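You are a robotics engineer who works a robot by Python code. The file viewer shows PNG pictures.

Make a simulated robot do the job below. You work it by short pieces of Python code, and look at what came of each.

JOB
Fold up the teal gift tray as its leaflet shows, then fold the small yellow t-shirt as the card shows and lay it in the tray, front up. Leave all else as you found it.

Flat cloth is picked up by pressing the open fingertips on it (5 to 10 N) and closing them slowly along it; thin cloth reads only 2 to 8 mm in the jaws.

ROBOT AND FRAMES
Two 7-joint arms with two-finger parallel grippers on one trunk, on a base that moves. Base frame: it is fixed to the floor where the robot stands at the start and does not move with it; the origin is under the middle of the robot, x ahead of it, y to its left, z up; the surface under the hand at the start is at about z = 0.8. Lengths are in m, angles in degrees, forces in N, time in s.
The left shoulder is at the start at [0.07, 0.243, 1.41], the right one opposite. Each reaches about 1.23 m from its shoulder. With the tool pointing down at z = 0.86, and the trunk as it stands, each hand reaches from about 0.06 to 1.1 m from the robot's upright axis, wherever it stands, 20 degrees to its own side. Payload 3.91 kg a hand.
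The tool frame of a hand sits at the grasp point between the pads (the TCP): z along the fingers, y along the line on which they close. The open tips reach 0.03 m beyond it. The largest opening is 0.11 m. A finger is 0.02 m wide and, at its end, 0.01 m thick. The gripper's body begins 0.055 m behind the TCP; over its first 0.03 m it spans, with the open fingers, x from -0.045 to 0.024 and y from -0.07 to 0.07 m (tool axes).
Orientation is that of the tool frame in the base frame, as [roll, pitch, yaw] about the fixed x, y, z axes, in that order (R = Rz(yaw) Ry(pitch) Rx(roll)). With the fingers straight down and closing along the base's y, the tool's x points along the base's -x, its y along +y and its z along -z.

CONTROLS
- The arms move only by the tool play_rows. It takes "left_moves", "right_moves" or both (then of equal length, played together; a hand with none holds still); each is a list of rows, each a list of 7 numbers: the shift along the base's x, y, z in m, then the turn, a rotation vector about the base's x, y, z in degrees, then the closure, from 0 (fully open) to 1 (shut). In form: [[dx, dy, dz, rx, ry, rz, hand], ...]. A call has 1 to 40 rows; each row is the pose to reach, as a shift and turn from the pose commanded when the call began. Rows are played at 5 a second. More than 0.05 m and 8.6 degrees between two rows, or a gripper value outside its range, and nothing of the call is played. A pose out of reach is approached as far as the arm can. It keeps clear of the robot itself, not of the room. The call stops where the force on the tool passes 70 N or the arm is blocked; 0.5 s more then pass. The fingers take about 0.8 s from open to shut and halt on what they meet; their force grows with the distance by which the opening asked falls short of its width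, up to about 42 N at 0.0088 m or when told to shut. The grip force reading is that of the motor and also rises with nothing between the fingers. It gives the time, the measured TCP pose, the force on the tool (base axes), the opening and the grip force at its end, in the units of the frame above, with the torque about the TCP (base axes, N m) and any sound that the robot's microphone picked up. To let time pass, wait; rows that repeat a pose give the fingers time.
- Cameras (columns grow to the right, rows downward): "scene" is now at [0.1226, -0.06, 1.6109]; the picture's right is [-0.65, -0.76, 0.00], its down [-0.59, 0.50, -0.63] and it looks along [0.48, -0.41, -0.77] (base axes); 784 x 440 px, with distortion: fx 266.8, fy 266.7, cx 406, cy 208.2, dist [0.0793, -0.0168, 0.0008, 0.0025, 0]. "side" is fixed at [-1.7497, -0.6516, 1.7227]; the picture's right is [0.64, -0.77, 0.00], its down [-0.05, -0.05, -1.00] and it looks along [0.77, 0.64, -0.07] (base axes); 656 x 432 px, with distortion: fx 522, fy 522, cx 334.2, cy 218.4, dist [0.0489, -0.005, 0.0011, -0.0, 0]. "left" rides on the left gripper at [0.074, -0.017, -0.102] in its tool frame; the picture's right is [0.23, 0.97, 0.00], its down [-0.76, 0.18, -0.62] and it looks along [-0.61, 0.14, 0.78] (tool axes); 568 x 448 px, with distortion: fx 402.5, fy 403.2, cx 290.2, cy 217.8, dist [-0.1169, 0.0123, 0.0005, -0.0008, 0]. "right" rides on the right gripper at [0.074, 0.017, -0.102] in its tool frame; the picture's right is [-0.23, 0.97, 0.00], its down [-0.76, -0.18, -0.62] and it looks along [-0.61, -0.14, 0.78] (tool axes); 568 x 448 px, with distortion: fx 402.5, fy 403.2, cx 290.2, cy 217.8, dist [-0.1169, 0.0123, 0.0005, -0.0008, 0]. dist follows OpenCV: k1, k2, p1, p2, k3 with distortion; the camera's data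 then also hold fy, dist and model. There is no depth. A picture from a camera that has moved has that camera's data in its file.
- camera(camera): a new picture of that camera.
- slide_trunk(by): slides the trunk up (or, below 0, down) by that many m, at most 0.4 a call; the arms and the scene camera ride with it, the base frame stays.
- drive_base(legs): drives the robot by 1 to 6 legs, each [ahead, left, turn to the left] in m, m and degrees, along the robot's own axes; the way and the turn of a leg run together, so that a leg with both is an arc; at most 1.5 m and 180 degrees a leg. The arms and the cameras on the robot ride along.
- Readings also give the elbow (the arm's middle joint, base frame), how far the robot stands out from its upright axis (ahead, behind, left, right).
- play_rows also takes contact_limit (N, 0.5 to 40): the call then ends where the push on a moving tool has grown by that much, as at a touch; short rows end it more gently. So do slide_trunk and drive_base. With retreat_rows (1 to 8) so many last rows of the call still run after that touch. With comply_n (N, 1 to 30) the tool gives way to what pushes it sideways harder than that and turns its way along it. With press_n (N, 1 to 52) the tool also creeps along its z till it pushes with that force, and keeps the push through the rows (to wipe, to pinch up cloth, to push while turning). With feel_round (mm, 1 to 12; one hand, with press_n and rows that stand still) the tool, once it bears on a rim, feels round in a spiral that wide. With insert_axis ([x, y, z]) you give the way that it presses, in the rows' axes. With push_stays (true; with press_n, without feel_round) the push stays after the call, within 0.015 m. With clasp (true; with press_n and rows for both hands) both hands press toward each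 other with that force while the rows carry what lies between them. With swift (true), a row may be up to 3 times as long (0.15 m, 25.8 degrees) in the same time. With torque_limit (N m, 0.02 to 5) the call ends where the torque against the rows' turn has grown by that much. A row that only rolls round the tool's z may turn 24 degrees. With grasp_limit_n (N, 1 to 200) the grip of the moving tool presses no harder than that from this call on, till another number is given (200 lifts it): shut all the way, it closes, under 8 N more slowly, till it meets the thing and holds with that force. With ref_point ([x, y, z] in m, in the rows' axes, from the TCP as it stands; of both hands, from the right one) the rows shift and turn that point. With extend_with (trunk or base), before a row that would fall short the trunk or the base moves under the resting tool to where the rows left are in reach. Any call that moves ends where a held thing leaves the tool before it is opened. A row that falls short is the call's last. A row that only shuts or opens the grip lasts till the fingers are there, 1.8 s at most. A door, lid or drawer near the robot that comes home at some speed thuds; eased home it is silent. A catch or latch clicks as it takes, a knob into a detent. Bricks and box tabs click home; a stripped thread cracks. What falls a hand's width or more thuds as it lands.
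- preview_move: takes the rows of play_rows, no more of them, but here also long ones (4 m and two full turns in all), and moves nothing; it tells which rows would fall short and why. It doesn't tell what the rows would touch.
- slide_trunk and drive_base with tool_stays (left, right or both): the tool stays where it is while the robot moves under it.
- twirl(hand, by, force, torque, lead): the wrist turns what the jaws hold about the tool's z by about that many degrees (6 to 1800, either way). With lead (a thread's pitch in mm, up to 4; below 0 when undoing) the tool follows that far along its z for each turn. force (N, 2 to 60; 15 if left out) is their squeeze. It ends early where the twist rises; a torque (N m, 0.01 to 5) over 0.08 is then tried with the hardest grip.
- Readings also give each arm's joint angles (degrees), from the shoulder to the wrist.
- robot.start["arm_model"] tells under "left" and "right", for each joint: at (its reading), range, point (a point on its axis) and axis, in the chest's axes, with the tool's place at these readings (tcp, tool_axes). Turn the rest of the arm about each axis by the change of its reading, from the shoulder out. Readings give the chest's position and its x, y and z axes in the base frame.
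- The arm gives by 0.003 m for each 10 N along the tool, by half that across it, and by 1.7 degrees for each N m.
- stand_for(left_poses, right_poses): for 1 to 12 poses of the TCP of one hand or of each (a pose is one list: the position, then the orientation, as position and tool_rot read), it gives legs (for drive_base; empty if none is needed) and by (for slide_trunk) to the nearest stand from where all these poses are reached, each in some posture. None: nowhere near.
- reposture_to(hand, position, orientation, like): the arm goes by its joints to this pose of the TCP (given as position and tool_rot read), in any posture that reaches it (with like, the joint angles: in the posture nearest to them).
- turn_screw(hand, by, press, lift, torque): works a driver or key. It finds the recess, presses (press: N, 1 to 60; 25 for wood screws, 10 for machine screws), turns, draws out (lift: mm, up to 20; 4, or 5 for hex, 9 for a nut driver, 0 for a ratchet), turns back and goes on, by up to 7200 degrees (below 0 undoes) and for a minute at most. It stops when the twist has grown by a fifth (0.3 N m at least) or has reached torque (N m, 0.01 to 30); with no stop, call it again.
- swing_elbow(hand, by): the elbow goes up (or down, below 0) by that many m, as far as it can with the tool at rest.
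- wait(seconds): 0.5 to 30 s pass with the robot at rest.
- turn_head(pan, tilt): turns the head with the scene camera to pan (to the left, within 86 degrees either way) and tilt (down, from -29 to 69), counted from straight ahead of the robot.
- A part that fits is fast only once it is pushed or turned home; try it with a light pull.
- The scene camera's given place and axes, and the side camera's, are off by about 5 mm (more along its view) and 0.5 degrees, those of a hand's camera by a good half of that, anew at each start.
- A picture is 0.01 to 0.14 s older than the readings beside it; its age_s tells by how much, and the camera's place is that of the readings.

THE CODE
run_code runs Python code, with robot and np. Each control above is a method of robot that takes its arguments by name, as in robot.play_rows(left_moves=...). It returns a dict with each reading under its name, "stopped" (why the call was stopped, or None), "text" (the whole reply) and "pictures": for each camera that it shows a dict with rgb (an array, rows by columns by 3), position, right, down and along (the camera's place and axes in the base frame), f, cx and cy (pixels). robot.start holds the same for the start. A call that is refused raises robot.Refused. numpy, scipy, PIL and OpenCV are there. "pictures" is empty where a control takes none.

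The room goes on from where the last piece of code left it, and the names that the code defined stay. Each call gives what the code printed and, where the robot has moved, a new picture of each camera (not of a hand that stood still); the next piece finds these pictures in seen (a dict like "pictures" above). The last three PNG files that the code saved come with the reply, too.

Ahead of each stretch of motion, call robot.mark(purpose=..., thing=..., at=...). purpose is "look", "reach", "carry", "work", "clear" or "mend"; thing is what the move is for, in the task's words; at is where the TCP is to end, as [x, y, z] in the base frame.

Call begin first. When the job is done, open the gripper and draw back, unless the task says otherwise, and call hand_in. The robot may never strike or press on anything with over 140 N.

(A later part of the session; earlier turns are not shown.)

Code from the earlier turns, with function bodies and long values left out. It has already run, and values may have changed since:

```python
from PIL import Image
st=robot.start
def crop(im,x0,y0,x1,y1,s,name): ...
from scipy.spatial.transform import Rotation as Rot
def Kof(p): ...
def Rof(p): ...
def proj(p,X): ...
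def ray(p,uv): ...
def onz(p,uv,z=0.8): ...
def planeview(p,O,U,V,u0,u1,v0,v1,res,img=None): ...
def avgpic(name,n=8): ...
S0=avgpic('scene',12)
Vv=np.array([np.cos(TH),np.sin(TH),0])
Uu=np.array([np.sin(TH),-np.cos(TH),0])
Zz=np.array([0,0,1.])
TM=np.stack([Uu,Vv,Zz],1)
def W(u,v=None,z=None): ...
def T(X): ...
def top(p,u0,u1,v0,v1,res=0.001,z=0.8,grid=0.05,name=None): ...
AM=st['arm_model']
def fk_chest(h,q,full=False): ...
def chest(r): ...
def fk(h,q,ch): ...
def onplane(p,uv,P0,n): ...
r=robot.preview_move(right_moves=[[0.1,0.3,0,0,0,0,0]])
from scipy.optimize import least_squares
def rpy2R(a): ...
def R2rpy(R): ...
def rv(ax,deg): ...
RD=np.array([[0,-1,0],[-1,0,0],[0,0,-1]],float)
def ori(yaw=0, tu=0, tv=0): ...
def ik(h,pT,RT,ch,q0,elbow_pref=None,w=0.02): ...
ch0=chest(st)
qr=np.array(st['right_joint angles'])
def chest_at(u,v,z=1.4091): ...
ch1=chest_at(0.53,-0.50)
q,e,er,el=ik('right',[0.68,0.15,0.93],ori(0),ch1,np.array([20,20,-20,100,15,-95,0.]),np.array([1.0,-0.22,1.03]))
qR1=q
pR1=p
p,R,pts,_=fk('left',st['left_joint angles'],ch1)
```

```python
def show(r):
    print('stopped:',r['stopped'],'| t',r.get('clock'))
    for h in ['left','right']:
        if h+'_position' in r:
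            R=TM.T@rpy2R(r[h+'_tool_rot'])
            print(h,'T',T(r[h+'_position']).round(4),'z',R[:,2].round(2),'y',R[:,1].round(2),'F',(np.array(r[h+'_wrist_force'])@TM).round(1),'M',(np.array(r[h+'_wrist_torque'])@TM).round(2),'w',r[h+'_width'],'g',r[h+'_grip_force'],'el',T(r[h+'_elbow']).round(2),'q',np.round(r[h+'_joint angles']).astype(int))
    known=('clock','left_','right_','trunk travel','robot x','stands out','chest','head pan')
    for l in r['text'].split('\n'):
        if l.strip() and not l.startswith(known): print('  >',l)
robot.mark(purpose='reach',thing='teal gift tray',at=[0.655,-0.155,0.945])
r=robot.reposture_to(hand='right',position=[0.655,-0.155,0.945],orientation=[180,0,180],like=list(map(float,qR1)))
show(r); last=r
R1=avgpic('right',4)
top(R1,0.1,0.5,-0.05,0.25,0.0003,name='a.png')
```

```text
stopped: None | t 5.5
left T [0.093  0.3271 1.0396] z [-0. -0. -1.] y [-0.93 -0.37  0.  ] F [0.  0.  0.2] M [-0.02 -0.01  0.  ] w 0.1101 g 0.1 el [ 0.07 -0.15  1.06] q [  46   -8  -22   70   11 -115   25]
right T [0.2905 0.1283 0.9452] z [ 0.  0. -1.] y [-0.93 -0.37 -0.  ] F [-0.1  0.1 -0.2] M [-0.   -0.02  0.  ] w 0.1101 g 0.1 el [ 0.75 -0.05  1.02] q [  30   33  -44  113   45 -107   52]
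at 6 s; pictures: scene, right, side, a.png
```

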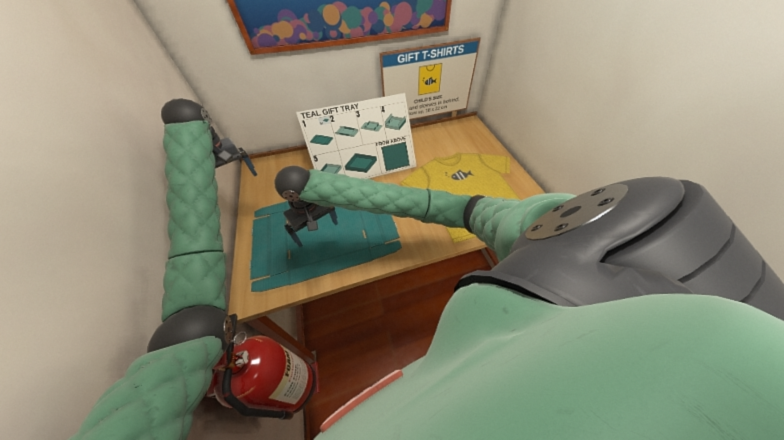

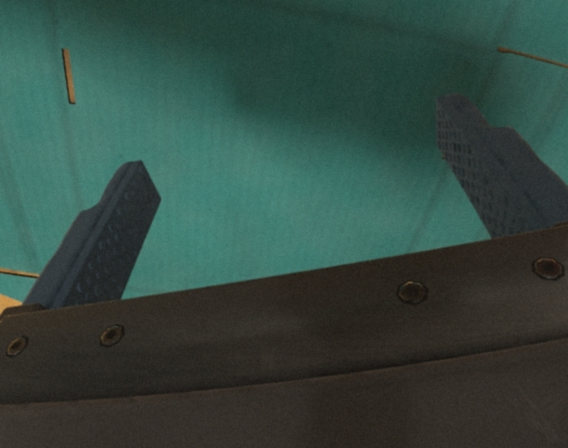

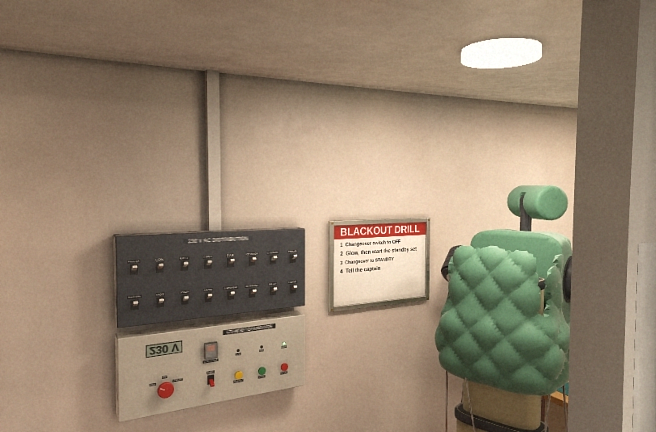

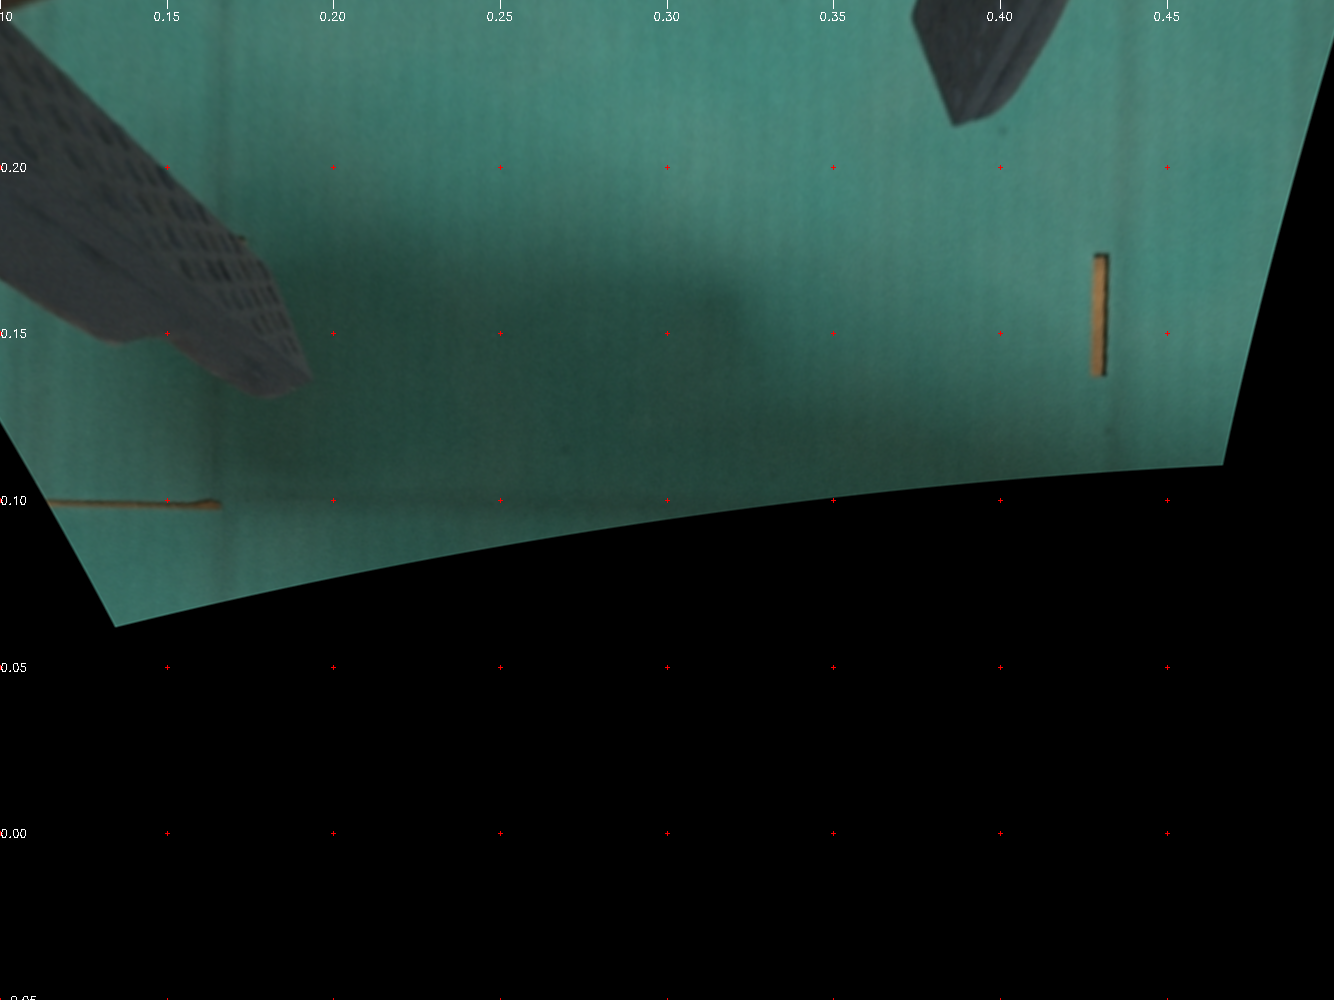

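```python
S1=avgpic('scene',6)
robot.mark(purpose='reach',thing='teal gift tray',at=W(0.67,0.14,0.945).tolist())
r=robot.drive_base(legs=[[0.0,-0.133,-21.6]])
show(r); last=r; print(T(r['chest position']),r['robot x, y, heading'],r['stands out'])
robot.mark(purpose='look',thing='teal gift tray and leaflet',at=r['right_position'])
r=robot.turn_head(pan=5,tilt=45); last=r
S2=avgpic('scene',8); L2=avgpic('left',4); R2=avgpic('right',4)
top(S2,-0.1,1.3,-0.1,0.8,0.001,name='a.png')
```

```text
stopped: None | t 7.7
left T [0.5576 0.4003 1.0398] z [-0. -0. -1.] y [-1.   -0.01  0.  ] F [-0.   0.1  0. ] M [-0.01 -0.02  0.  ] w 0.1101 g 0.0 el [ 0.36 -0.04  1.06] q [  46   -8  -22   70   11 -115   25]
right T [0.6694 0.1434 0.945 ] z [ 0.  0. -1.] y [-1. -0. -0.] F [-0.2  0.   0.3] M [ 0.   -0.03  0.  ] w 0.1101 g 0.0 el [ 1.03 -0.18  1.02] q [  30   33  -44  113   45 -107   52]
[ 0.5224 -0.4989  1.4093] [-0.0258, -0.1271, -21.1] [0.98, 0.27, 0.32, 0.62]
at 9 s; pictures: scene, right, left, side, a.png
```

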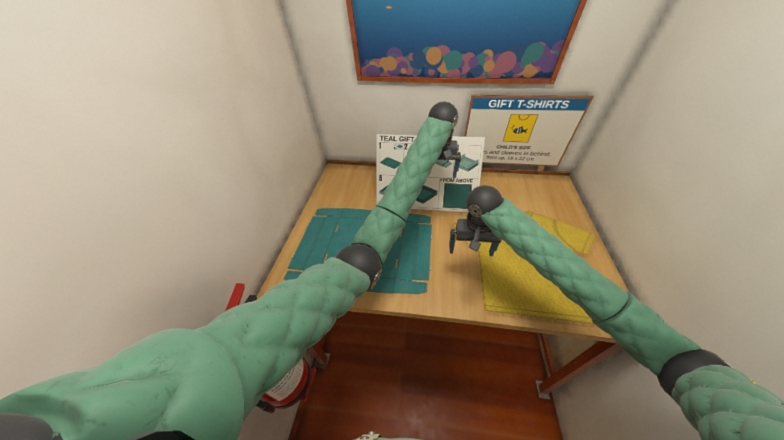

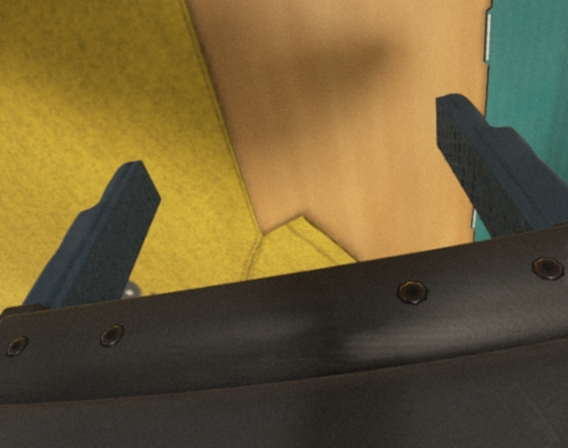

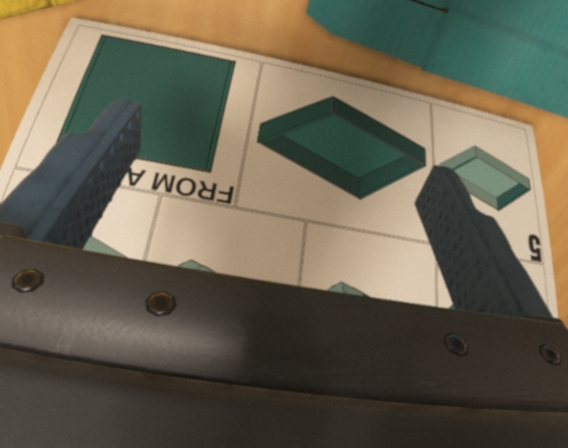

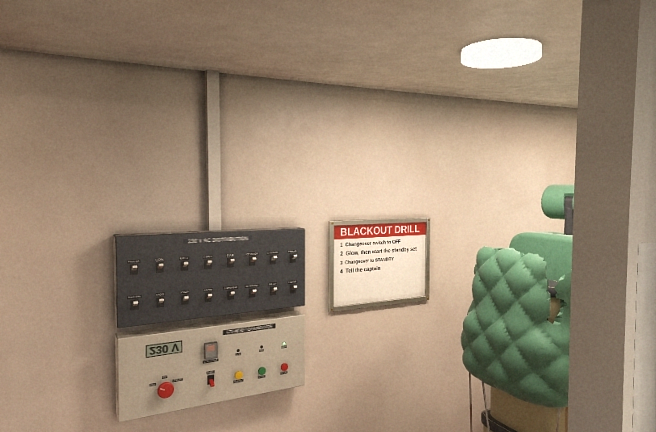

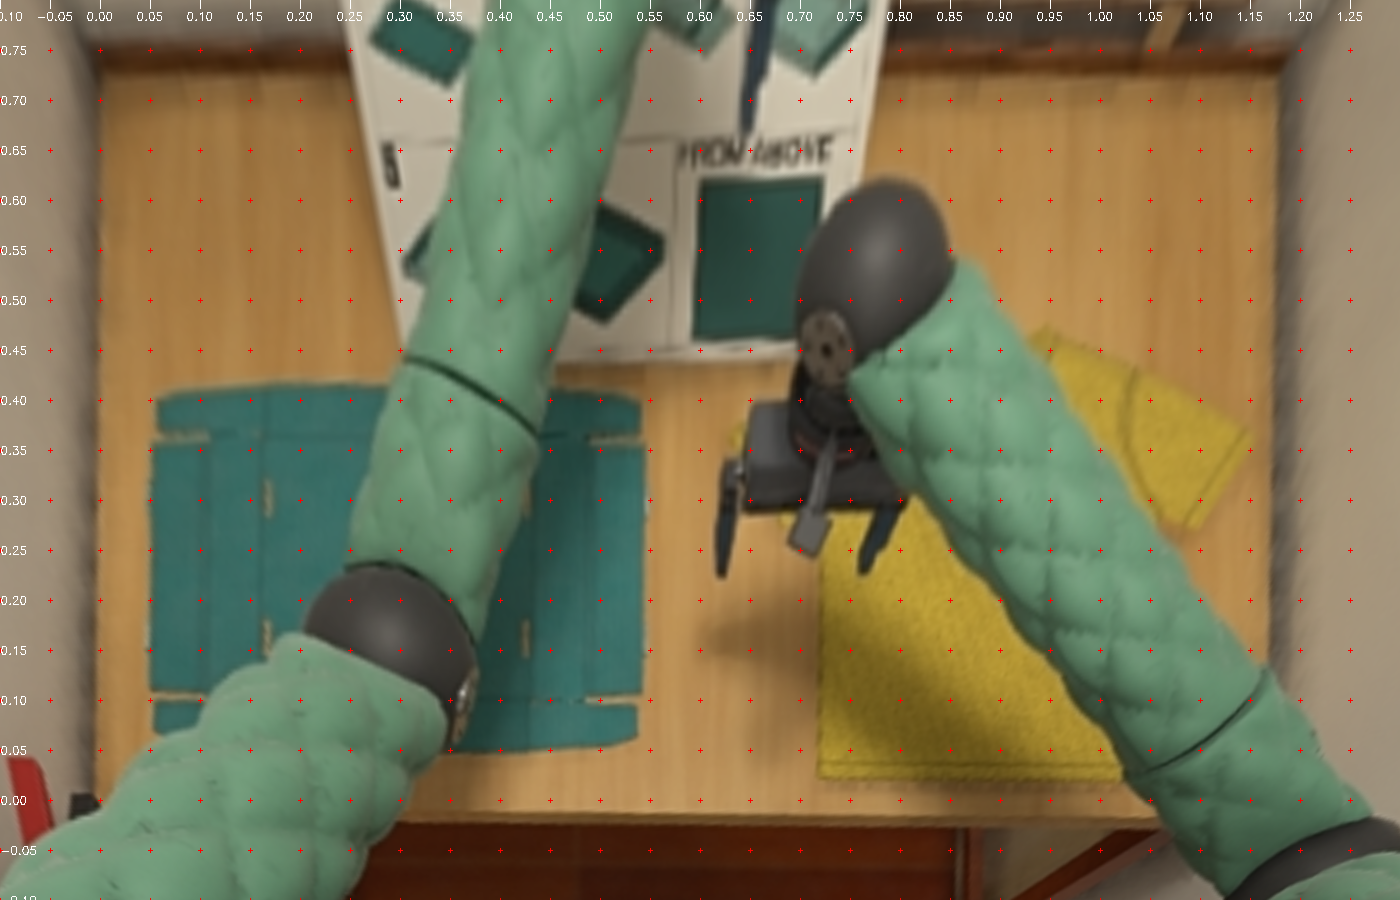

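```python
crop(S2['rgb'],460,85,600,180,8,'a.png')
a=top(R2,0.45,0.75,0.05,0.40,0.0004); b=top(L2,0.35,0.65,0.25,0.60,0.0004)
Image.fromarray(np.hstack([a[:870,:750],b[:870,:750]])).save('b.png')
crop(R2['rgb'],420,0,568,150,6,'c.png')
```

```text
at 9 s; pictures: a.png, b.png, c.png
```

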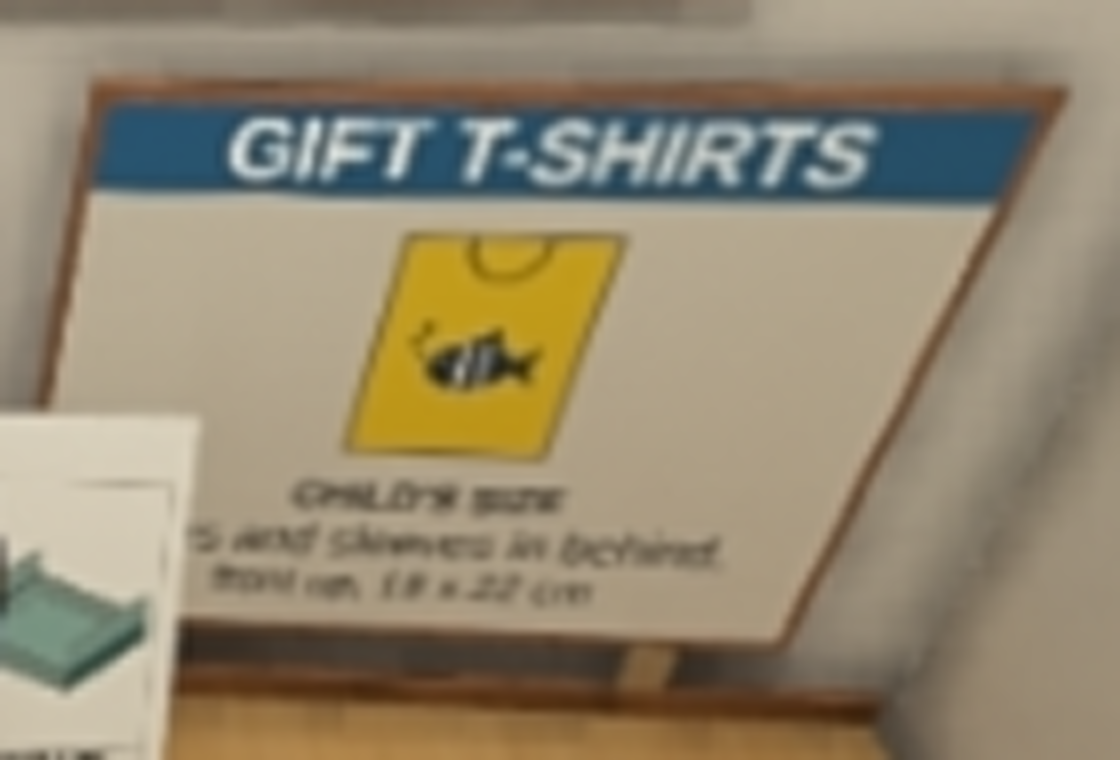

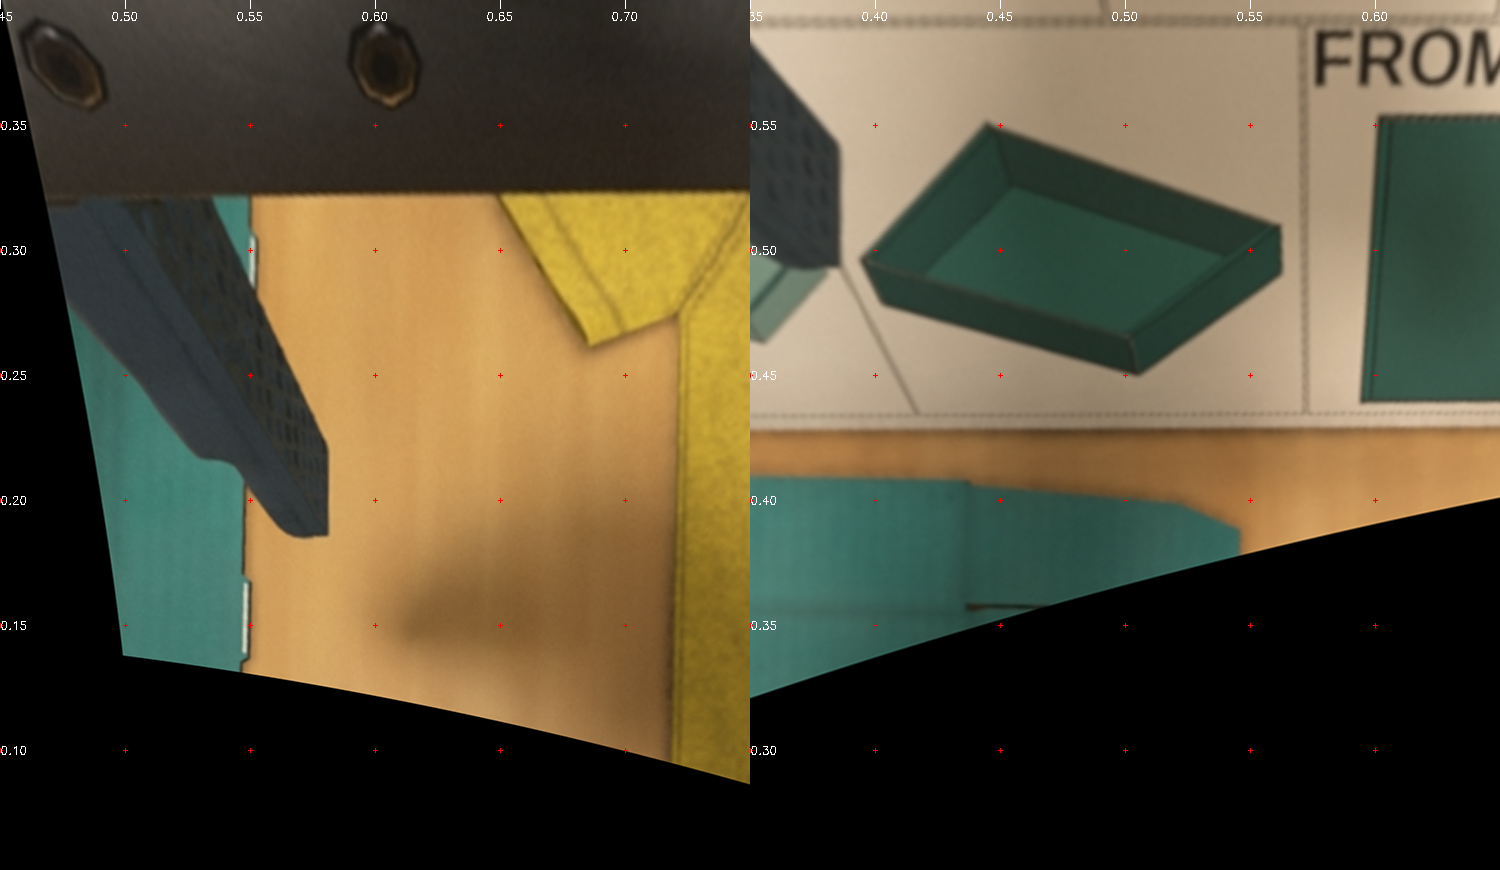

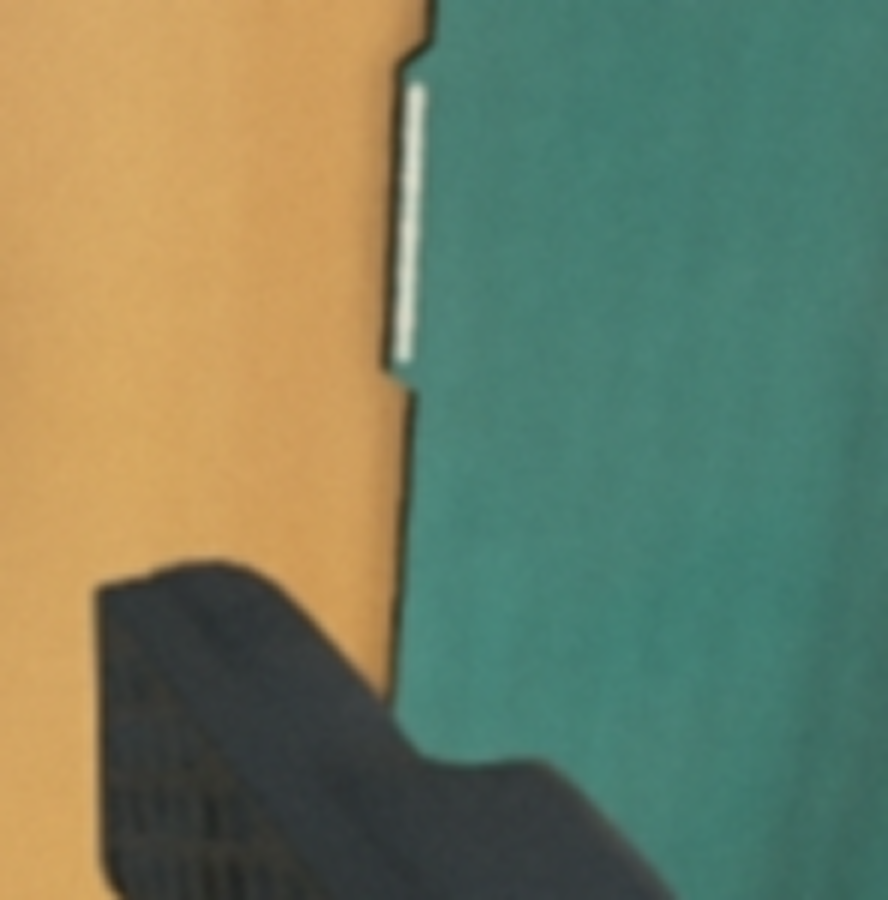

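```python
cmd={}
def meas(r,h): return T(r[h+'_position']),TM.T@rpy2R(r[h+'_tool_rot'])
def sync(r,hs=('left','right')):
    for h in hs:
        p,R=meas(r,h); g=cmd[h][2] if h in cmd else 0.0
        cmd[h]=(p,R,g)
sync(last)
def G(w): return float(np.clip(1-w/0.11,0,1))
def ang(Ra,Rb): return np.degrees(np.linalg.norm(Rot.from_matrix(Rb@Ra.T).as_rotvec()))
def mkrows(h,poses):
    p0,R0,_=cmd[h]
    return [[*map(float,TM@(np.array(p)-p0)),*map(float,np.degrees(TM@Rot.from_matrix(R@R0.T).as_rotvec())),float(g)] for p,R,g in poses]
def lerp(a,b,s):
    d=Rot.from_matrix(b[1]@a[1].T).as_rotvec()
    return (np.array(a[0])*(1-s)+np.array(b[0])*s,Rot.from_rotvec(d*s).as_matrix()@a[1],a[2]*(1-s)+b[2]*s)
def path(start,wps,step=0.035,astep=7.5,n=None,smooth=1,gstep=0.25):
    # polyline through waypoints, corners rounded, resampled evenly with gentle ends
    pts=[start]+[(np.array(p,float),R,g) for p,R,g in wps]
    L=[max(np.linalg.norm(b[0]-a[0])/step,ang(a[1],b[1])/astep,abs(b[2]-a[2])/gstep,1e-6) for a,b in zip(pts,pts[1:])]
    c=np.r_[0,np.cumsum(L)]
    N=n or max(1,int(np.ceil(c[-1]+(1 if c[-1]>3 else 0))))
    wts=np.ones(N)
    if N>=4: wts[0]=wts[-1]=0.55
    ss=np.cumsum(wts)/wts.sum()*c[-1]
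    def at(s):
        s=np.clip(s,0,c[-1]); i=min(np.searchsorted(c,s,side='right')-1,len(L)-1); return lerp(pts[i],pts[i+1],(s-c[i])/L[i])
    out=[]
    for s in ss:
        q=at(s)
        if smooth:
            d=min(smooth*0.8,s,c[-1]-s); q=((at(s-d)[0]+2*q[0]+at(s+d)[0])/4,q[1],q[2])
        out.append(q)
    return out
def play(left=None,right=None,quiet=False,preview=False,**kw):
    global last
    n=max(len(left or []),len(right or []))
    if left: left=list(left)+[left[-1]]*(n-len(left))
    if right: right=list(right)+[right[-1]]*(n-len(right))
    for i in range(0,n,40):
        a={}
        if left: a['left_moves']=mkrows('left',left[i:i+40])
        if right: a['right_moves']=mkrows('right',right[i:i+40])
        if preview:
            print(robot.preview_move(**a)['text']); return
        r=robot.play_rows(**a,**kw); last=r
        for h,ps in (('left',left),('right',right)):
            if ps:
                e=ps[i:i+40][-1]; cmd[h]=(np.array(e[0],float),e[1],e[2])
                if r['stopped'] or 'press_n' in kw or 'comply_n' in kw: sync(r,[h])
        if r['stopped']: break
    if not quiet: show(r)
    return r
def go(left=None,right=None,step=0.035,astep=7.5,smooth=1,gstep=0.25,n=None,**kw):
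    ns=[len(path(cmd[h],w,step,astep,gstep=gstep)) for h,w in (('left',left),('right',right)) if w]
    n=n or max(ns)
    return play(path(cmd['left'],left,step,astep,n,smooth,gstep) if left else None,path(cmd['right'],right,step,astep,n,smooth,gstep) if right else None,**kw)
def mark(purpose,thing,p): robot.mark(purpose=purpose,thing=thing,at=[float(x) for x in W(p)])
def chk(h,p,R,pref=None):
    q,e,er,el=ik(h,p,R,chest(last),np.array(last[h+'_joint angles']),pref,w=0.3 if pref is None else 0.02); print(h,'q',q.round(),'err %.4f %.1f'%(e,er),'elbow',el.round(2)); return q
chk('left',[0.30,0.06,0.85],ori(-90)); chk('left',[0.30,0.06,0.85],ori(-90),np.array([0.25,-0.4,0.9]))
chk('right',[0.30,0.295,0.84],ori(90))
go(left=[([0.40,0.25,1.0],ori(-40),G(0.07)),([0.30,0.045,0.88],ori(-90),G(0.04))],preview=True)
```

```text
left q [  14.   37.  -38.  115.   38. -100.  -45.] err 0.0000 0.0 elbow [-0.04 -0.31  0.98]
left q [   0.    6.   -8.  115.    6. -114.  -80.] err 0.0000 0.0 elbow [ 0.22 -0.4   0.87]
right q [ 51.  -3. -68.  59.  45. -87. -35.] err 0.0000 0.0 elbow [ 0.69 -0.01  1.08]
every row is in reach
at 9 s; pictures: scene, side
```

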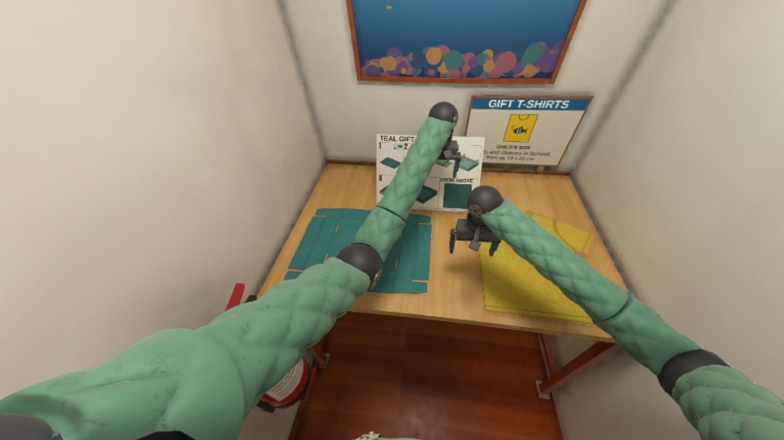

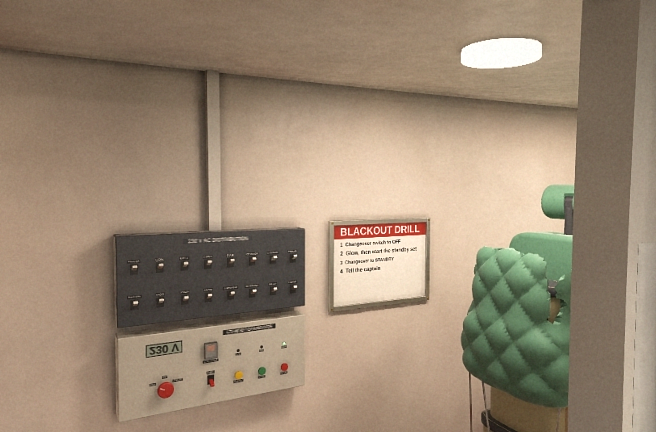

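```python
mark('reach','teal gift tray',[0.30,0.06,0.86])
r=robot.slide_trunk(by=0.07); last=r; sync(r); show(r)
r=go(left=[([0.42,0.20,1.02],ori(-40),G(0.07))])
print(r['trunk travel left (down, up)'])
```

```text
stopped: None | t 10.7
left T [0.5565 0.4003 1.1088] z [-0. -0. -1.] y [-1.   -0.01  0.  ] F [-0.2 -0.3  0.2] M [ 0.02 -0.03  0.  ] w 0.1101 g 0.2 el [ 0.36 -0.04  1.13] q [  46   -8  -22   70   11 -115   26]
right T [0.6691 0.144  1.0144] z [ 0.  0. -1.] y [-1. -0. -0.] F [-0.   0.1  0.2] M [-0.02 -0.01  0.  ] w 0.1101 g 0.0 el [ 1.03 -0.19  1.09] q [  30   33  -44  113   45 -107   52]
stopped: stopped in row 9 (left hand): the arm was blocked (forearm on something outside); the commanded pose is now the measured one | t 13.0
left T [0.429  0.2087 1.0257] z [-0.  0. -1.] y [-0.79  0.62  0.  ] F [0.1 0.  0.1] M [-0.01  0.02  0.  ] w 0.0701 g 0.0 el [ 0.06 -0.12  1.11] q [  39   27  -51  103   47 -106   15]
right T [0.6688 0.144  1.0149] z [ 0.  0. -1.] y [-1. -0. -0.] F [-0.1  0.2  0.1] M [-0.03 -0.01  0.01] w 0.1101 g 0.1 el [ 1.03 -0.19  1.09] q [  30   33  -44  112   45 -107   52]
  > left joints allow a turn about the tool's z of: [200.0, -170.0]
  > the left forearm leant on something, up to 31 N
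  > stops so far: 1
  > stopped in row 9 (left hand): the arm was blocked (forearm on something outside); the commanded pose is now the measured one
[-0.925, 0.015]
at 13 s; pictures: scene, right, left, side
```

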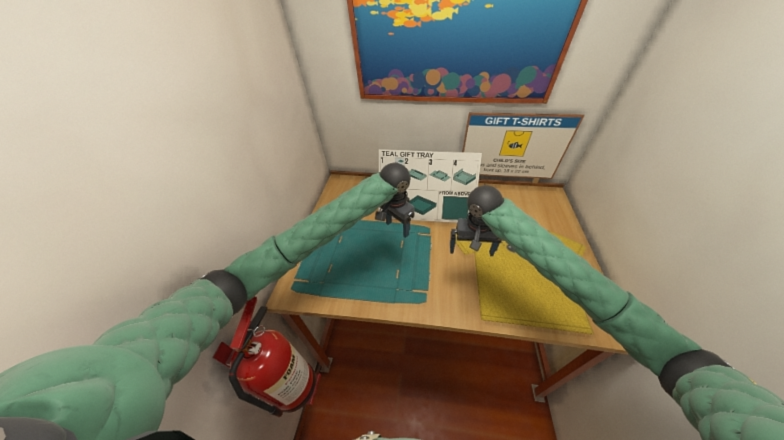

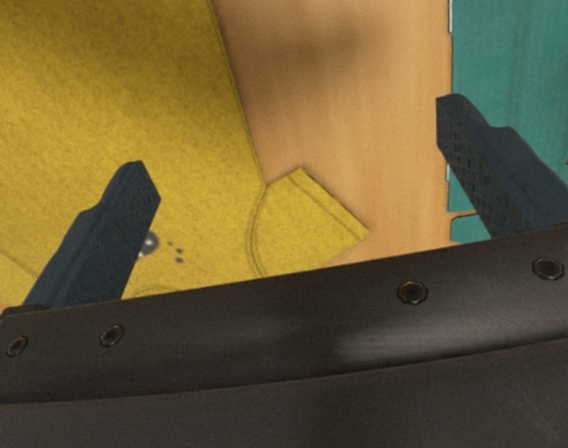

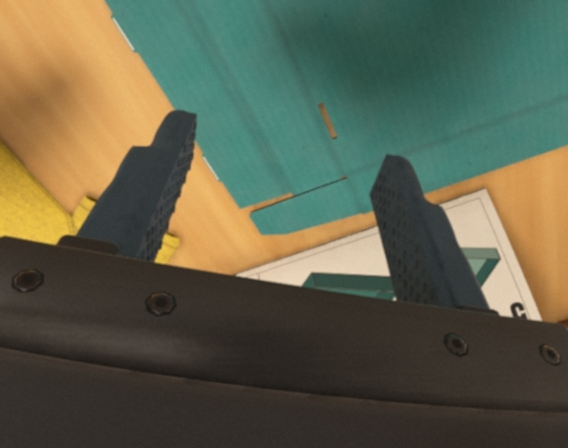

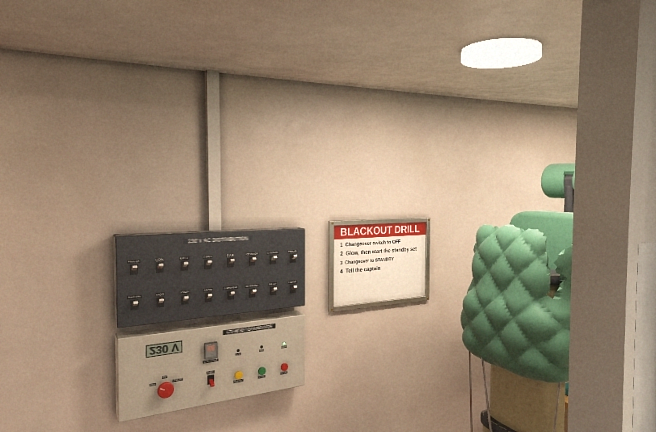

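```python
def swivel_family(h,pT,RT,ch,q0,angs=range(-10,91,10),pr=True):
    out=[]; q=np.array(q0,float)
    S=T(fk(h,q0,ch)[2][1]); Wr=np.array(pT)-0.19*RT[:,2]
    n=(Wr-S); d=np.linalg.norm(n); n/=d
    a=(0.542**2-0.501**2+d*d)/(2*d); rr=np.sqrt(max(0.542**2-a*a,0)); C=S+a*n
    dn=-Zz+n*n[2]; dn/=np.linalg.norm(dn); lat=np.cross(n,dn)*(1 if h=='left' else -1)
    if (lat[0]>0)==(h=='left'): lat=-lat
    pW=W(pT); RW=TM@RT
    for s in angs:
        E=C+rr*(dn*np.cos(np.radians(s))+lat*np.sin(np.radians(s)))
        def f(q):
            p,R,pts,_=fk(h,q,ch)
            return np.concatenate([(p-pW)*100,Rot.from_matrix(R@RW.T).as_rotvec()*30,(T(pts[3])-E)*5])
        q=least_squares(f,q).x; el=T(fk(h,q,ch)[2][3]); out.append((s,q.copy(),el))
        if pr: print(s,q.round(),el.round(2))
    return out
p,R,_=cmd['left']; _=swivel_family('left',p,R,chest(last),last['left_joint angles'])
print()
p,R,_=cmd['right']; _=swivel_family('right',p,R,chest(last),last['right_joint angles'],range(0,70,10))
print(last['text'])
```

```text
-10 [  19.  -12.   -7.  101.  -11. -121.  -34.] [ 0.39 -0.24  0.99]
0 [  20.   -5.  -13.  101.   -0. -121.  -24.] [ 0.32 -0.22  0.99]
10 [  22.    2.  -20.  101.   11. -121.  -15.] [ 0.26 -0.21  0.99]
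20 [  25.    9.  -27.  101.   21. -119.   -6.] [ 0.2  -0.18  1.01]
30 [  29.   16.  -35.  101.   31. -115.    2.] [ 0.14 -0.16  1.03]
40 [  34.   21.  -43.  101.   40. -110.    9.] [ 0.1  -0.13  1.07]
50 [  40.   26.  -52.  101.   47. -105.   15.] [ 0.05 -0.11  1.11]
60 [ 47.  30. -62. 101.  55. -99.  20.] [ 0.02 -0.08  1.16]
70 [ 55.  33. -73. 101.  61. -92.  24.] [ 0.   -0.05  1.22]
80 [ 64.  35. -85. 101.  67. -85.  28.] [-0.01 -0.02  1.28]
90 [ 73.  35. -97. 101.  72. -77.  31.] [-0.01  0.    1.34]

0 [  12.   -2.   -8.  111.   -0. -123.    8.] [ 0.73 -0.29  0.96]
10 [  14.    6.  -14.  111.   11. -123.   18.] [ 0.8  -0.28  0.97]
20 [  16.   13.  -20.  111.   21. -120.   28.] [ 0.87 -0.26  0.98]
30 [  20.   21.  -27.  111.   30. -117.   37.] [ 0.93 -0.24  1.01]
40 [  24.   27.  -35.  111.   39. -112.   44.] [ 0.98 -0.21  1.05]
50 [  30.   34.  -44.  111.   46. -106.   51.] [ 1.03 -0.18  1.09]
60 [  37.   39.  -55.  111.   53. -100.   57.] [ 1.07 -0.15  1.14]
clock: 13.0
left_position: [0.6786, -0.3132, 1.0257]
left_tool_rot: [179.9, 0.1, 120.2]
left_wrist_force: [0.0, -0.1, 0.1]
left_wrist_torque: [0.02, 0.0, 0.0]
left_width: 0.0701
left_grip_force: 0.0
left_joint angles: [38.8, 26.7, -50.6, 102.7, 46.8, -105.7, 14.8]
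left_elbow: [0.514, 0.154, 1.108]
right_position: [0.5302, -0.5123, 1.0149]
right_tool_rot: [-179.9, 0.0, 158.6]
right_wrist_force: [0.2, 0.0, 0.1]
right_wrist_torque: [0.0, 0.03, 0.01]
right_width: 0.1101
right_grip_force: 0.1
right_joint angles: [29.6, 33.2, -44.3, 112.4, 45.3, -107.2, 51.6]
right_elbow: [0.09, -0.729, 1.087]
left joints allow a turn about the tool's z of: [200.0, -170.0]
the left forearm leant on something, up to 31 N
trunk travel left (down, up): [-0.925, 0.015]
robot x, y, heading: [-0.0257, -0.1268, -21.0]
stands out: [0.78, 0.27, 0.55, 0.61]
chest position: [-0.0133, -0.1365, 1.4792]
chest axes: [[0.9321, -0.3622, -0.0084], [0.3622, 0.9321, 0.0013], [0.0074, -0.0043, 1.0]]
head pan, tilt: [5.1, 44.9]
stops so far: 1
stopped in row 9 (left hand): the arm was blocked (forearm on something outside); the commanded pose is now the measured one
at 13 s; pictures: none, as the robot has not moved
```

```python
def chest_at(u,v,hd=0,z=1.49):
    A=np.stack([Vv,-Uu,Zz],1)@rv([0,0,1],hd); return W(u,v,z),A
def elbow_for(h,p,R,ch,lim=-103):
    q0=np.array([20,-5,-13,101,0,-110,0.]) 
    fam=swivel_family(h,p,R,ch,q0,range(0,71,10),pr=False)
    q6=np.array([f[1][5] for f in fam]); E=np.array([f[2] for f in fam]); s=np.array([f[0] for f in fam])
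    sw=0 if q6[0]>=lim else np.interp(lim,q6,s)
    e=np.array([np.interp(sw,s,E[:,k]) for k in range(3)])
    return 'q6(0)=%.0f q4=%.0f sw=%.0f el=%s | at45 %s'%(q6[0],fam[0][1][3],sw,e.round(2),np.array([np.interp(45,s,E[:,k]) for k in range(3)]).round(2))
for b in [(0.52,-0.50,0),(0.70,-0.45,20),(0.72,-0.46,30),(0.68,-0.5,30)]:
    ch=chest_at(*b); print('base',b)
    for h,p in [('left',[0.30,0.06,0.83]),('left',[0.30,0.13,0.90]),('left',[0.12,0.1,0.85]),('left',[0.12,0.23,0.93]),('left',[0.45,0.1,0.93]),('right',[0.27,0.36,0.83]),('right',[0.5,0.1,0.85]),('right',[0.5,0.2,0.95])]:
        print('  ',h,p,elbow_for(h,p,ori(0),ch))
```

```text
base (0.52, -0.5, 0)
   left [0.3, 0.06, 0.83] q6(0)=-103 q4=106 sw=0 el=[ 0.27 -0.43  0.95] | at45 [-0.   -0.34  1.03]
   left [0.3, 0.13, 0.9] q6(0)=-110 q4=104 sw=34 el=[ 0.06 -0.3   1.01] | at45 [ 0.01 -0.27  1.05]
   left [0.12, 0.1, 0.85] q6(0)=-104 q4=101 sw=15 el=[ 0.16 -0.39  0.96] | at45 [-0.02 -0.38  1.04]
   left [0.12, 0.23, 0.93] q6(0)=-110 q4=91 sw=33 el=[ 0.03 -0.26  1.04] | at45 [-0.02 -0.25  1.08]
   left [0.45, 0.1, 0.93] q6(0)=-113 q4=107 sw=41 el=[ 0.07 -0.22  1.04] | at45 [ 0.06 -0.2   1.05]
   right [0.27, 0.36, 0.83] q6(0)=-67 q4=8 sw=0 el=[ 0.5  -0.03  1.25] | at45 [ 0.5  -0.03  1.25]
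   right [0.5, 0.1, 0.85] q6(0)=-103 q4=96 sw=7 el=[ 0.75 -0.32  0.96] | at45 [ 0.91 -0.18  1.05]
   right [0.5, 0.2, 0.95] q6(0)=-111 q4=92 sw=37 el=[ 0.86 -0.14  1.06] | at45 [ 0.89 -0.11  1.08]
base (0.7, -0.45, 20)
   left [0.3, 0.06, 0.83] q6(0)=-102 q4=99 sw=0 el=[ 0.43 -0.42  0.95] | at45 [ 0.16 -0.42  1.04]
   left [0.3, 0.13, 0.9] q6(0)=-109 q4=97 sw=31 el=[ 0.22 -0.36  1.01] | at45 [ 0.15 -0.34  1.06]
   left [0.12, 0.1, 0.85] q6(0)=-102 q4=88 sw=0 el=[ 0.36 -0.33  0.97] | at45 [ 0.13 -0.4   1.06]
   left [0.12, 0.23, 0.93] q6(0)=-105 q4=76 sw=16 el=[ 0.25 -0.25  1.04] | at45 [ 0.12 -0.27  1.11]
   left [0.45, 0.1, 0.93] q6(0)=-113 q4=106 sw=41 el=[ 0.19 -0.32  1.04] | at45 [ 0.17 -0.31  1.06]
   right [0.27, 0.36, 0.83] q6(0)=-73 q4=20 sw=0 el=[0.59 0.02 1.2 ] | at45 [0.61 0.05 1.21]
   right [0.5, 0.1, 0.85] q6(0)=-104 q4=99 sw=12 el=[ 0.89 -0.2   0.96] | at45 [ 0.98 -0.02  1.04]
   right [0.5, 0.2, 0.95] q6(0)=-113 q4=98 sw=40 el=[0.95 0.   1.06] | at45 [0.96 0.02 1.08]
base (0.72, -0.46, 30)
   left [0.3, 0.06, 0.83] q6(0)=-101 q4=92 sw=0 el=[ 0.44 -0.42  0.96] | at45 [ 0.19 -0.43  1.04]
   left [0.3, 0.13, 0.9] q6(0)=-106 q4=89 sw=24 el=[ 0.29 -0.36  1.01] | at45 [ 0.18 -0.36  1.07]
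   left [0.12, 0.1, 0.85] q6(0)=-99 q4=78 sw=0 el=[ 0.36 -0.34  1.  ] | at45 [ 0.16 -0.4   1.07]
   left [0.12, 0.23, 0.93] q6(0)=-100 q4=64 sw=0 el=[ 0.33 -0.22  1.07] | at45 [ 0.16 -0.27  1.14]
   left [0.45, 0.1, 0.93] q6(0)=-112 q4=99 sw=38 el=[ 0.24 -0.35  1.04] | at45 [ 0.21 -0.33  1.07]
   right [0.27, 0.36, 0.83] q6(0)=-80 q4=33 sw=0 el=[0.6  0.01 1.15] | at45 [0.65 0.08 1.18]
   right [0.5, 0.1, 0.85] q6(0)=-104 q4=102 sw=14 el=[ 0.91 -0.18  0.96] | at45 [ 0.99 -0.01  1.04]
   right [0.5, 0.2, 0.95] q6(0)=-114 q4=101 sw=42 el=[0.96 0.02 1.06] | at45 [0.97 0.04 1.07]
base (0.68, -0.5, 30)
   left [0.3, 0.06, 0.83] q6(0)=-100 q4=88 sw=0 el=[ 0.4  -0.43  0.97] | at45 [ 0.16 -0.42  1.05]
   left [0.3, 0.13, 0.9] q6(0)=-105 q4=84 sw=19 el=[ 0.29 -0.36  1.01] | at45 [ 0.16 -0.35  1.08]
   left [0.12, 0.1, 0.85] q6(0)=-98 q4=75 sw=0 el=[ 0.33 -0.35  1.01] | at45 [ 0.13 -0.4   1.08]
   left [0.12, 0.23, 0.93] q6(0)=-98 q4=60 sw=0 el=[ 0.3  -0.24  1.09] | at45 [ 0.14 -0.27  1.15]
   left [0.45, 0.1, 0.93] q6(0)=-110 q4=93 sw=35 el=[ 0.24 -0.35  1.04] | at45 [ 0.19 -0.33  1.07]
   right [0.27, 0.36, 0.83] q6(0)=-79 q4=32 sw=0 el=[ 0.58 -0.01  1.15] | at45 [0.63 0.05 1.18]
   right [0.5, 0.1, 0.85] q6(0)=-104 q4=101 sw=13 el=[ 0.88 -0.22  0.96] | at45 [ 0.97 -0.06  1.04]
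   right [0.5, 0.2, 0.95] q6(0)=-113 q4=100 sw=41 el=[ 0.94 -0.02  1.06] | at45 [ 0.95 -0.    1.07]
at 13 s; pictures: none, as the robot has not moved
```

```python
S3=avgpic('scene',6); L3=avgpic('left',4); R3=avgpic('right',4)
mark('mend','teal gift tray',[0.306,0.133,1.026])
r=robot.drive_base(legs=[[0.0,-0.21,28]]); last=r; sync(r); show(r); print(T(r['chest position']),r['stands out'])
S4=avgpic('scene',6); L4=avgpic('left',4); R4=avgpic('right',4)
a=top(L4,0.1,0.6,0.0,0.42,0.0007); b=top(R4,0.25,0.75,0.0,0.42,0.0007)
Image.fromarray(np.hstack([a[:600,:714],b[:600,:714]])).save('b.png')
```

```text
stopped: stopped in leg 1: the robot was blocked (no touch is felt); the commanded pose is now the measured one | t 14.9
left T [0.4261 0.2078 1.0264] z [-0.  0. -1.] y [-0.8   0.61  0.  ] F [0.  0.  0.1] M [ 0.    0.   -0.01] w 0.0701 g 0.0 el [ 0.06 -0.12  1.11] q [  39   27  -51  103   47 -106   15]
right T [0.6658 0.1461 1.015 ] z [ 0.  0. -1.] y [-1.   -0.02 -0.  ] F [-0.1  0.1  0. ] M [-0.01 -0.01  0.  ] w 0.1101 g 0.1 el [ 1.03 -0.18  1.09] q [  30   33  -44  112   45 -107   52]
  > the left forearm leant on something, up to 47 N
  > hardest press of base, trunk or arm so far: 31 N
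  > stops so far: 2
  > stopped in leg 1: the robot was blocked (no touch is felt); the commanded pose is now the measured one
[ 0.5248 -0.4993  1.4792] [0.78, 0.27, 0.55, 0.61]
at 15 s; hardest press of base, trunk or arm so far: 31 N; pictures: scene, right, left, side, b.png
```

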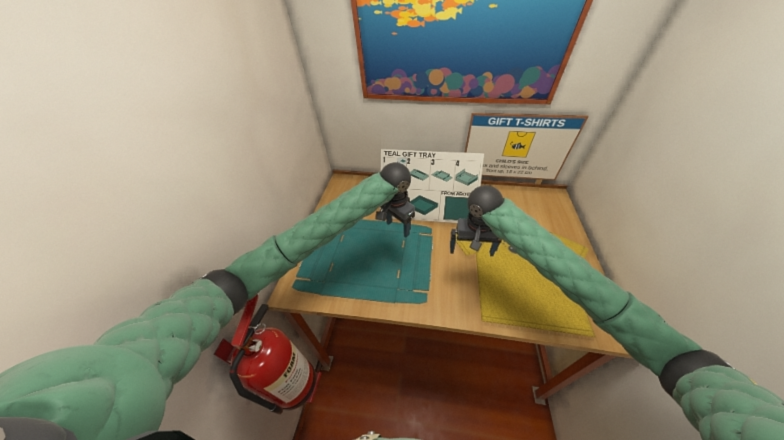

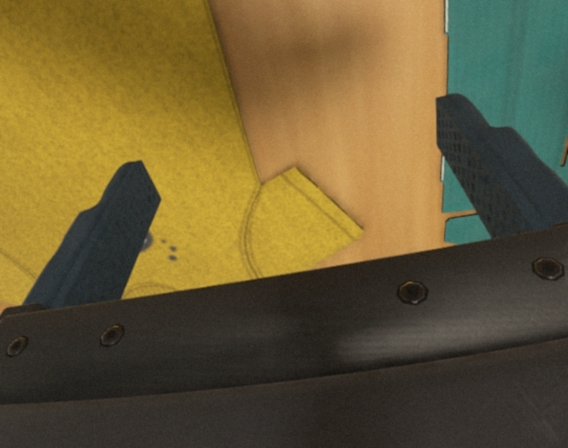

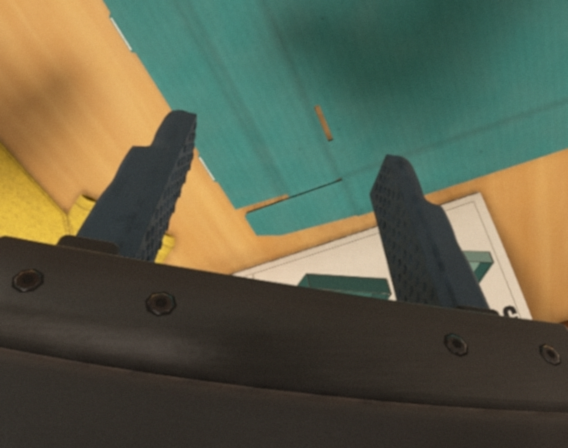

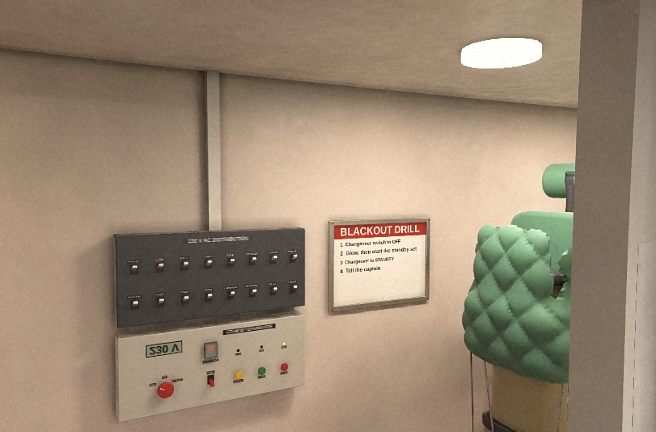

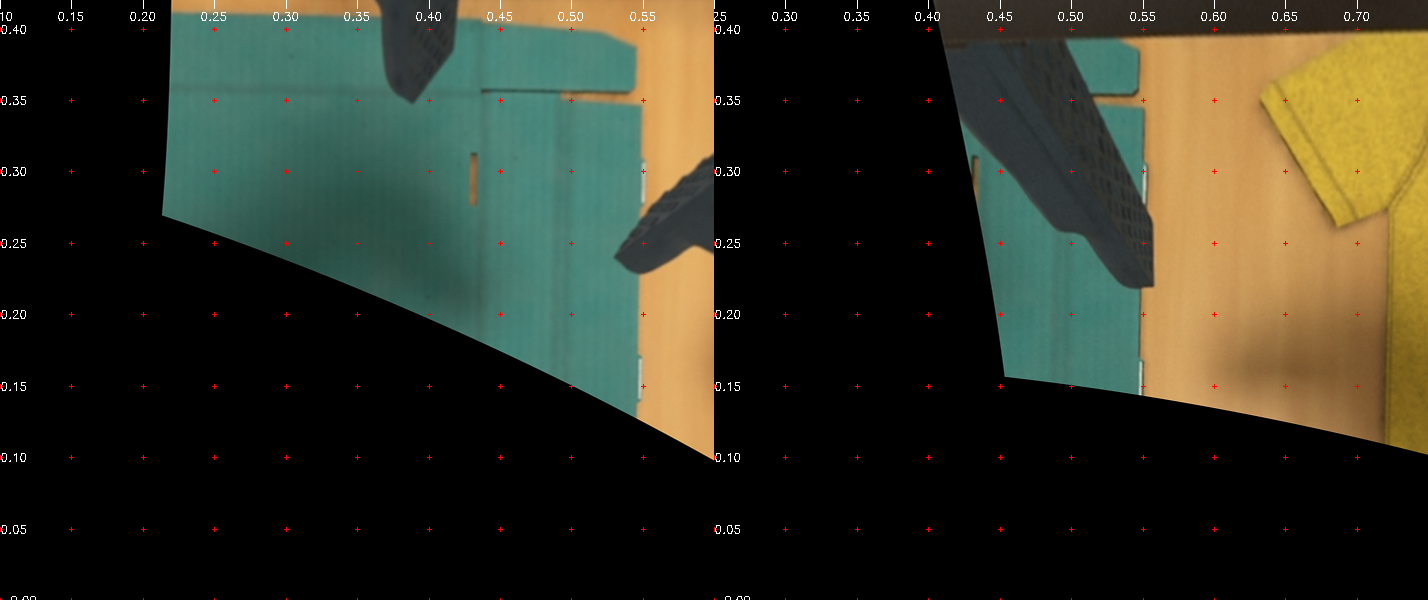

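```python
mark('mend','teal gift tray',cmd['left'][0])
r=robot.swing_elbow(hand='left',by=-0.06); last=r; show(r)
mark('mend','teal gift tray',cmd['right'][0])
r=robot.swing_elbow(hand='right',by=-0.05); last=r; sync(r); show(r)
```

```text
stopped: None | t 16.0
left T [0.4268 0.2076 1.0265] z [-0.  0. -1.] y [-0.8   0.61  0.  ] F [-0.   0.1  0.2] M [-0.02  0.    0.  ] w 0.0701 g 0.1 el [ 0.13 -0.16  1.04] q [  30   18  -37  103   34 -114    5]
right T [0.6664 0.1461 1.015 ] z [ 0.  0. -1.] y [-1.   -0.02 -0.  ] F [-0.1 -0.   0.1] M [ 0.   -0.01  0.  ] w 0.1101 g 0.0 el [ 1.03 -0.18  1.09] q [  30   33  -44  112   45 -107   52]
  > hardest press of base, trunk or arm so far: 31 N
  > stops so far: 2
stopped: None | t 17.0
left T [0.4259 0.2077 1.0266] z [-0.  0. -1.] y [-0.8   0.61  0.  ] F [-0.1  0.1  0.1] M [-0.01 -0.01  0.  ] w 0.0701 g 0.1 el [ 0.13 -0.16  1.04] q [  30   18  -37  103   34 -114    5]
right T [0.6653 0.1457 1.015 ] z [ 0.  0. -1.] y [-1.   -0.02 -0.  ] F [-0.2 -0.3  0.1] M [ 0.04 -0.03  0.  ] w 0.1101 g 0.0 el [ 0.98 -0.21  1.03] q [  23   26  -34  112   36 -114   43]
  > hardest press of base, trunk or arm so far: 31 N
  > stops so far: 2
at 17 s; hardest press of base, trunk or arm so far: 31 N; pictures: scene, side
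```

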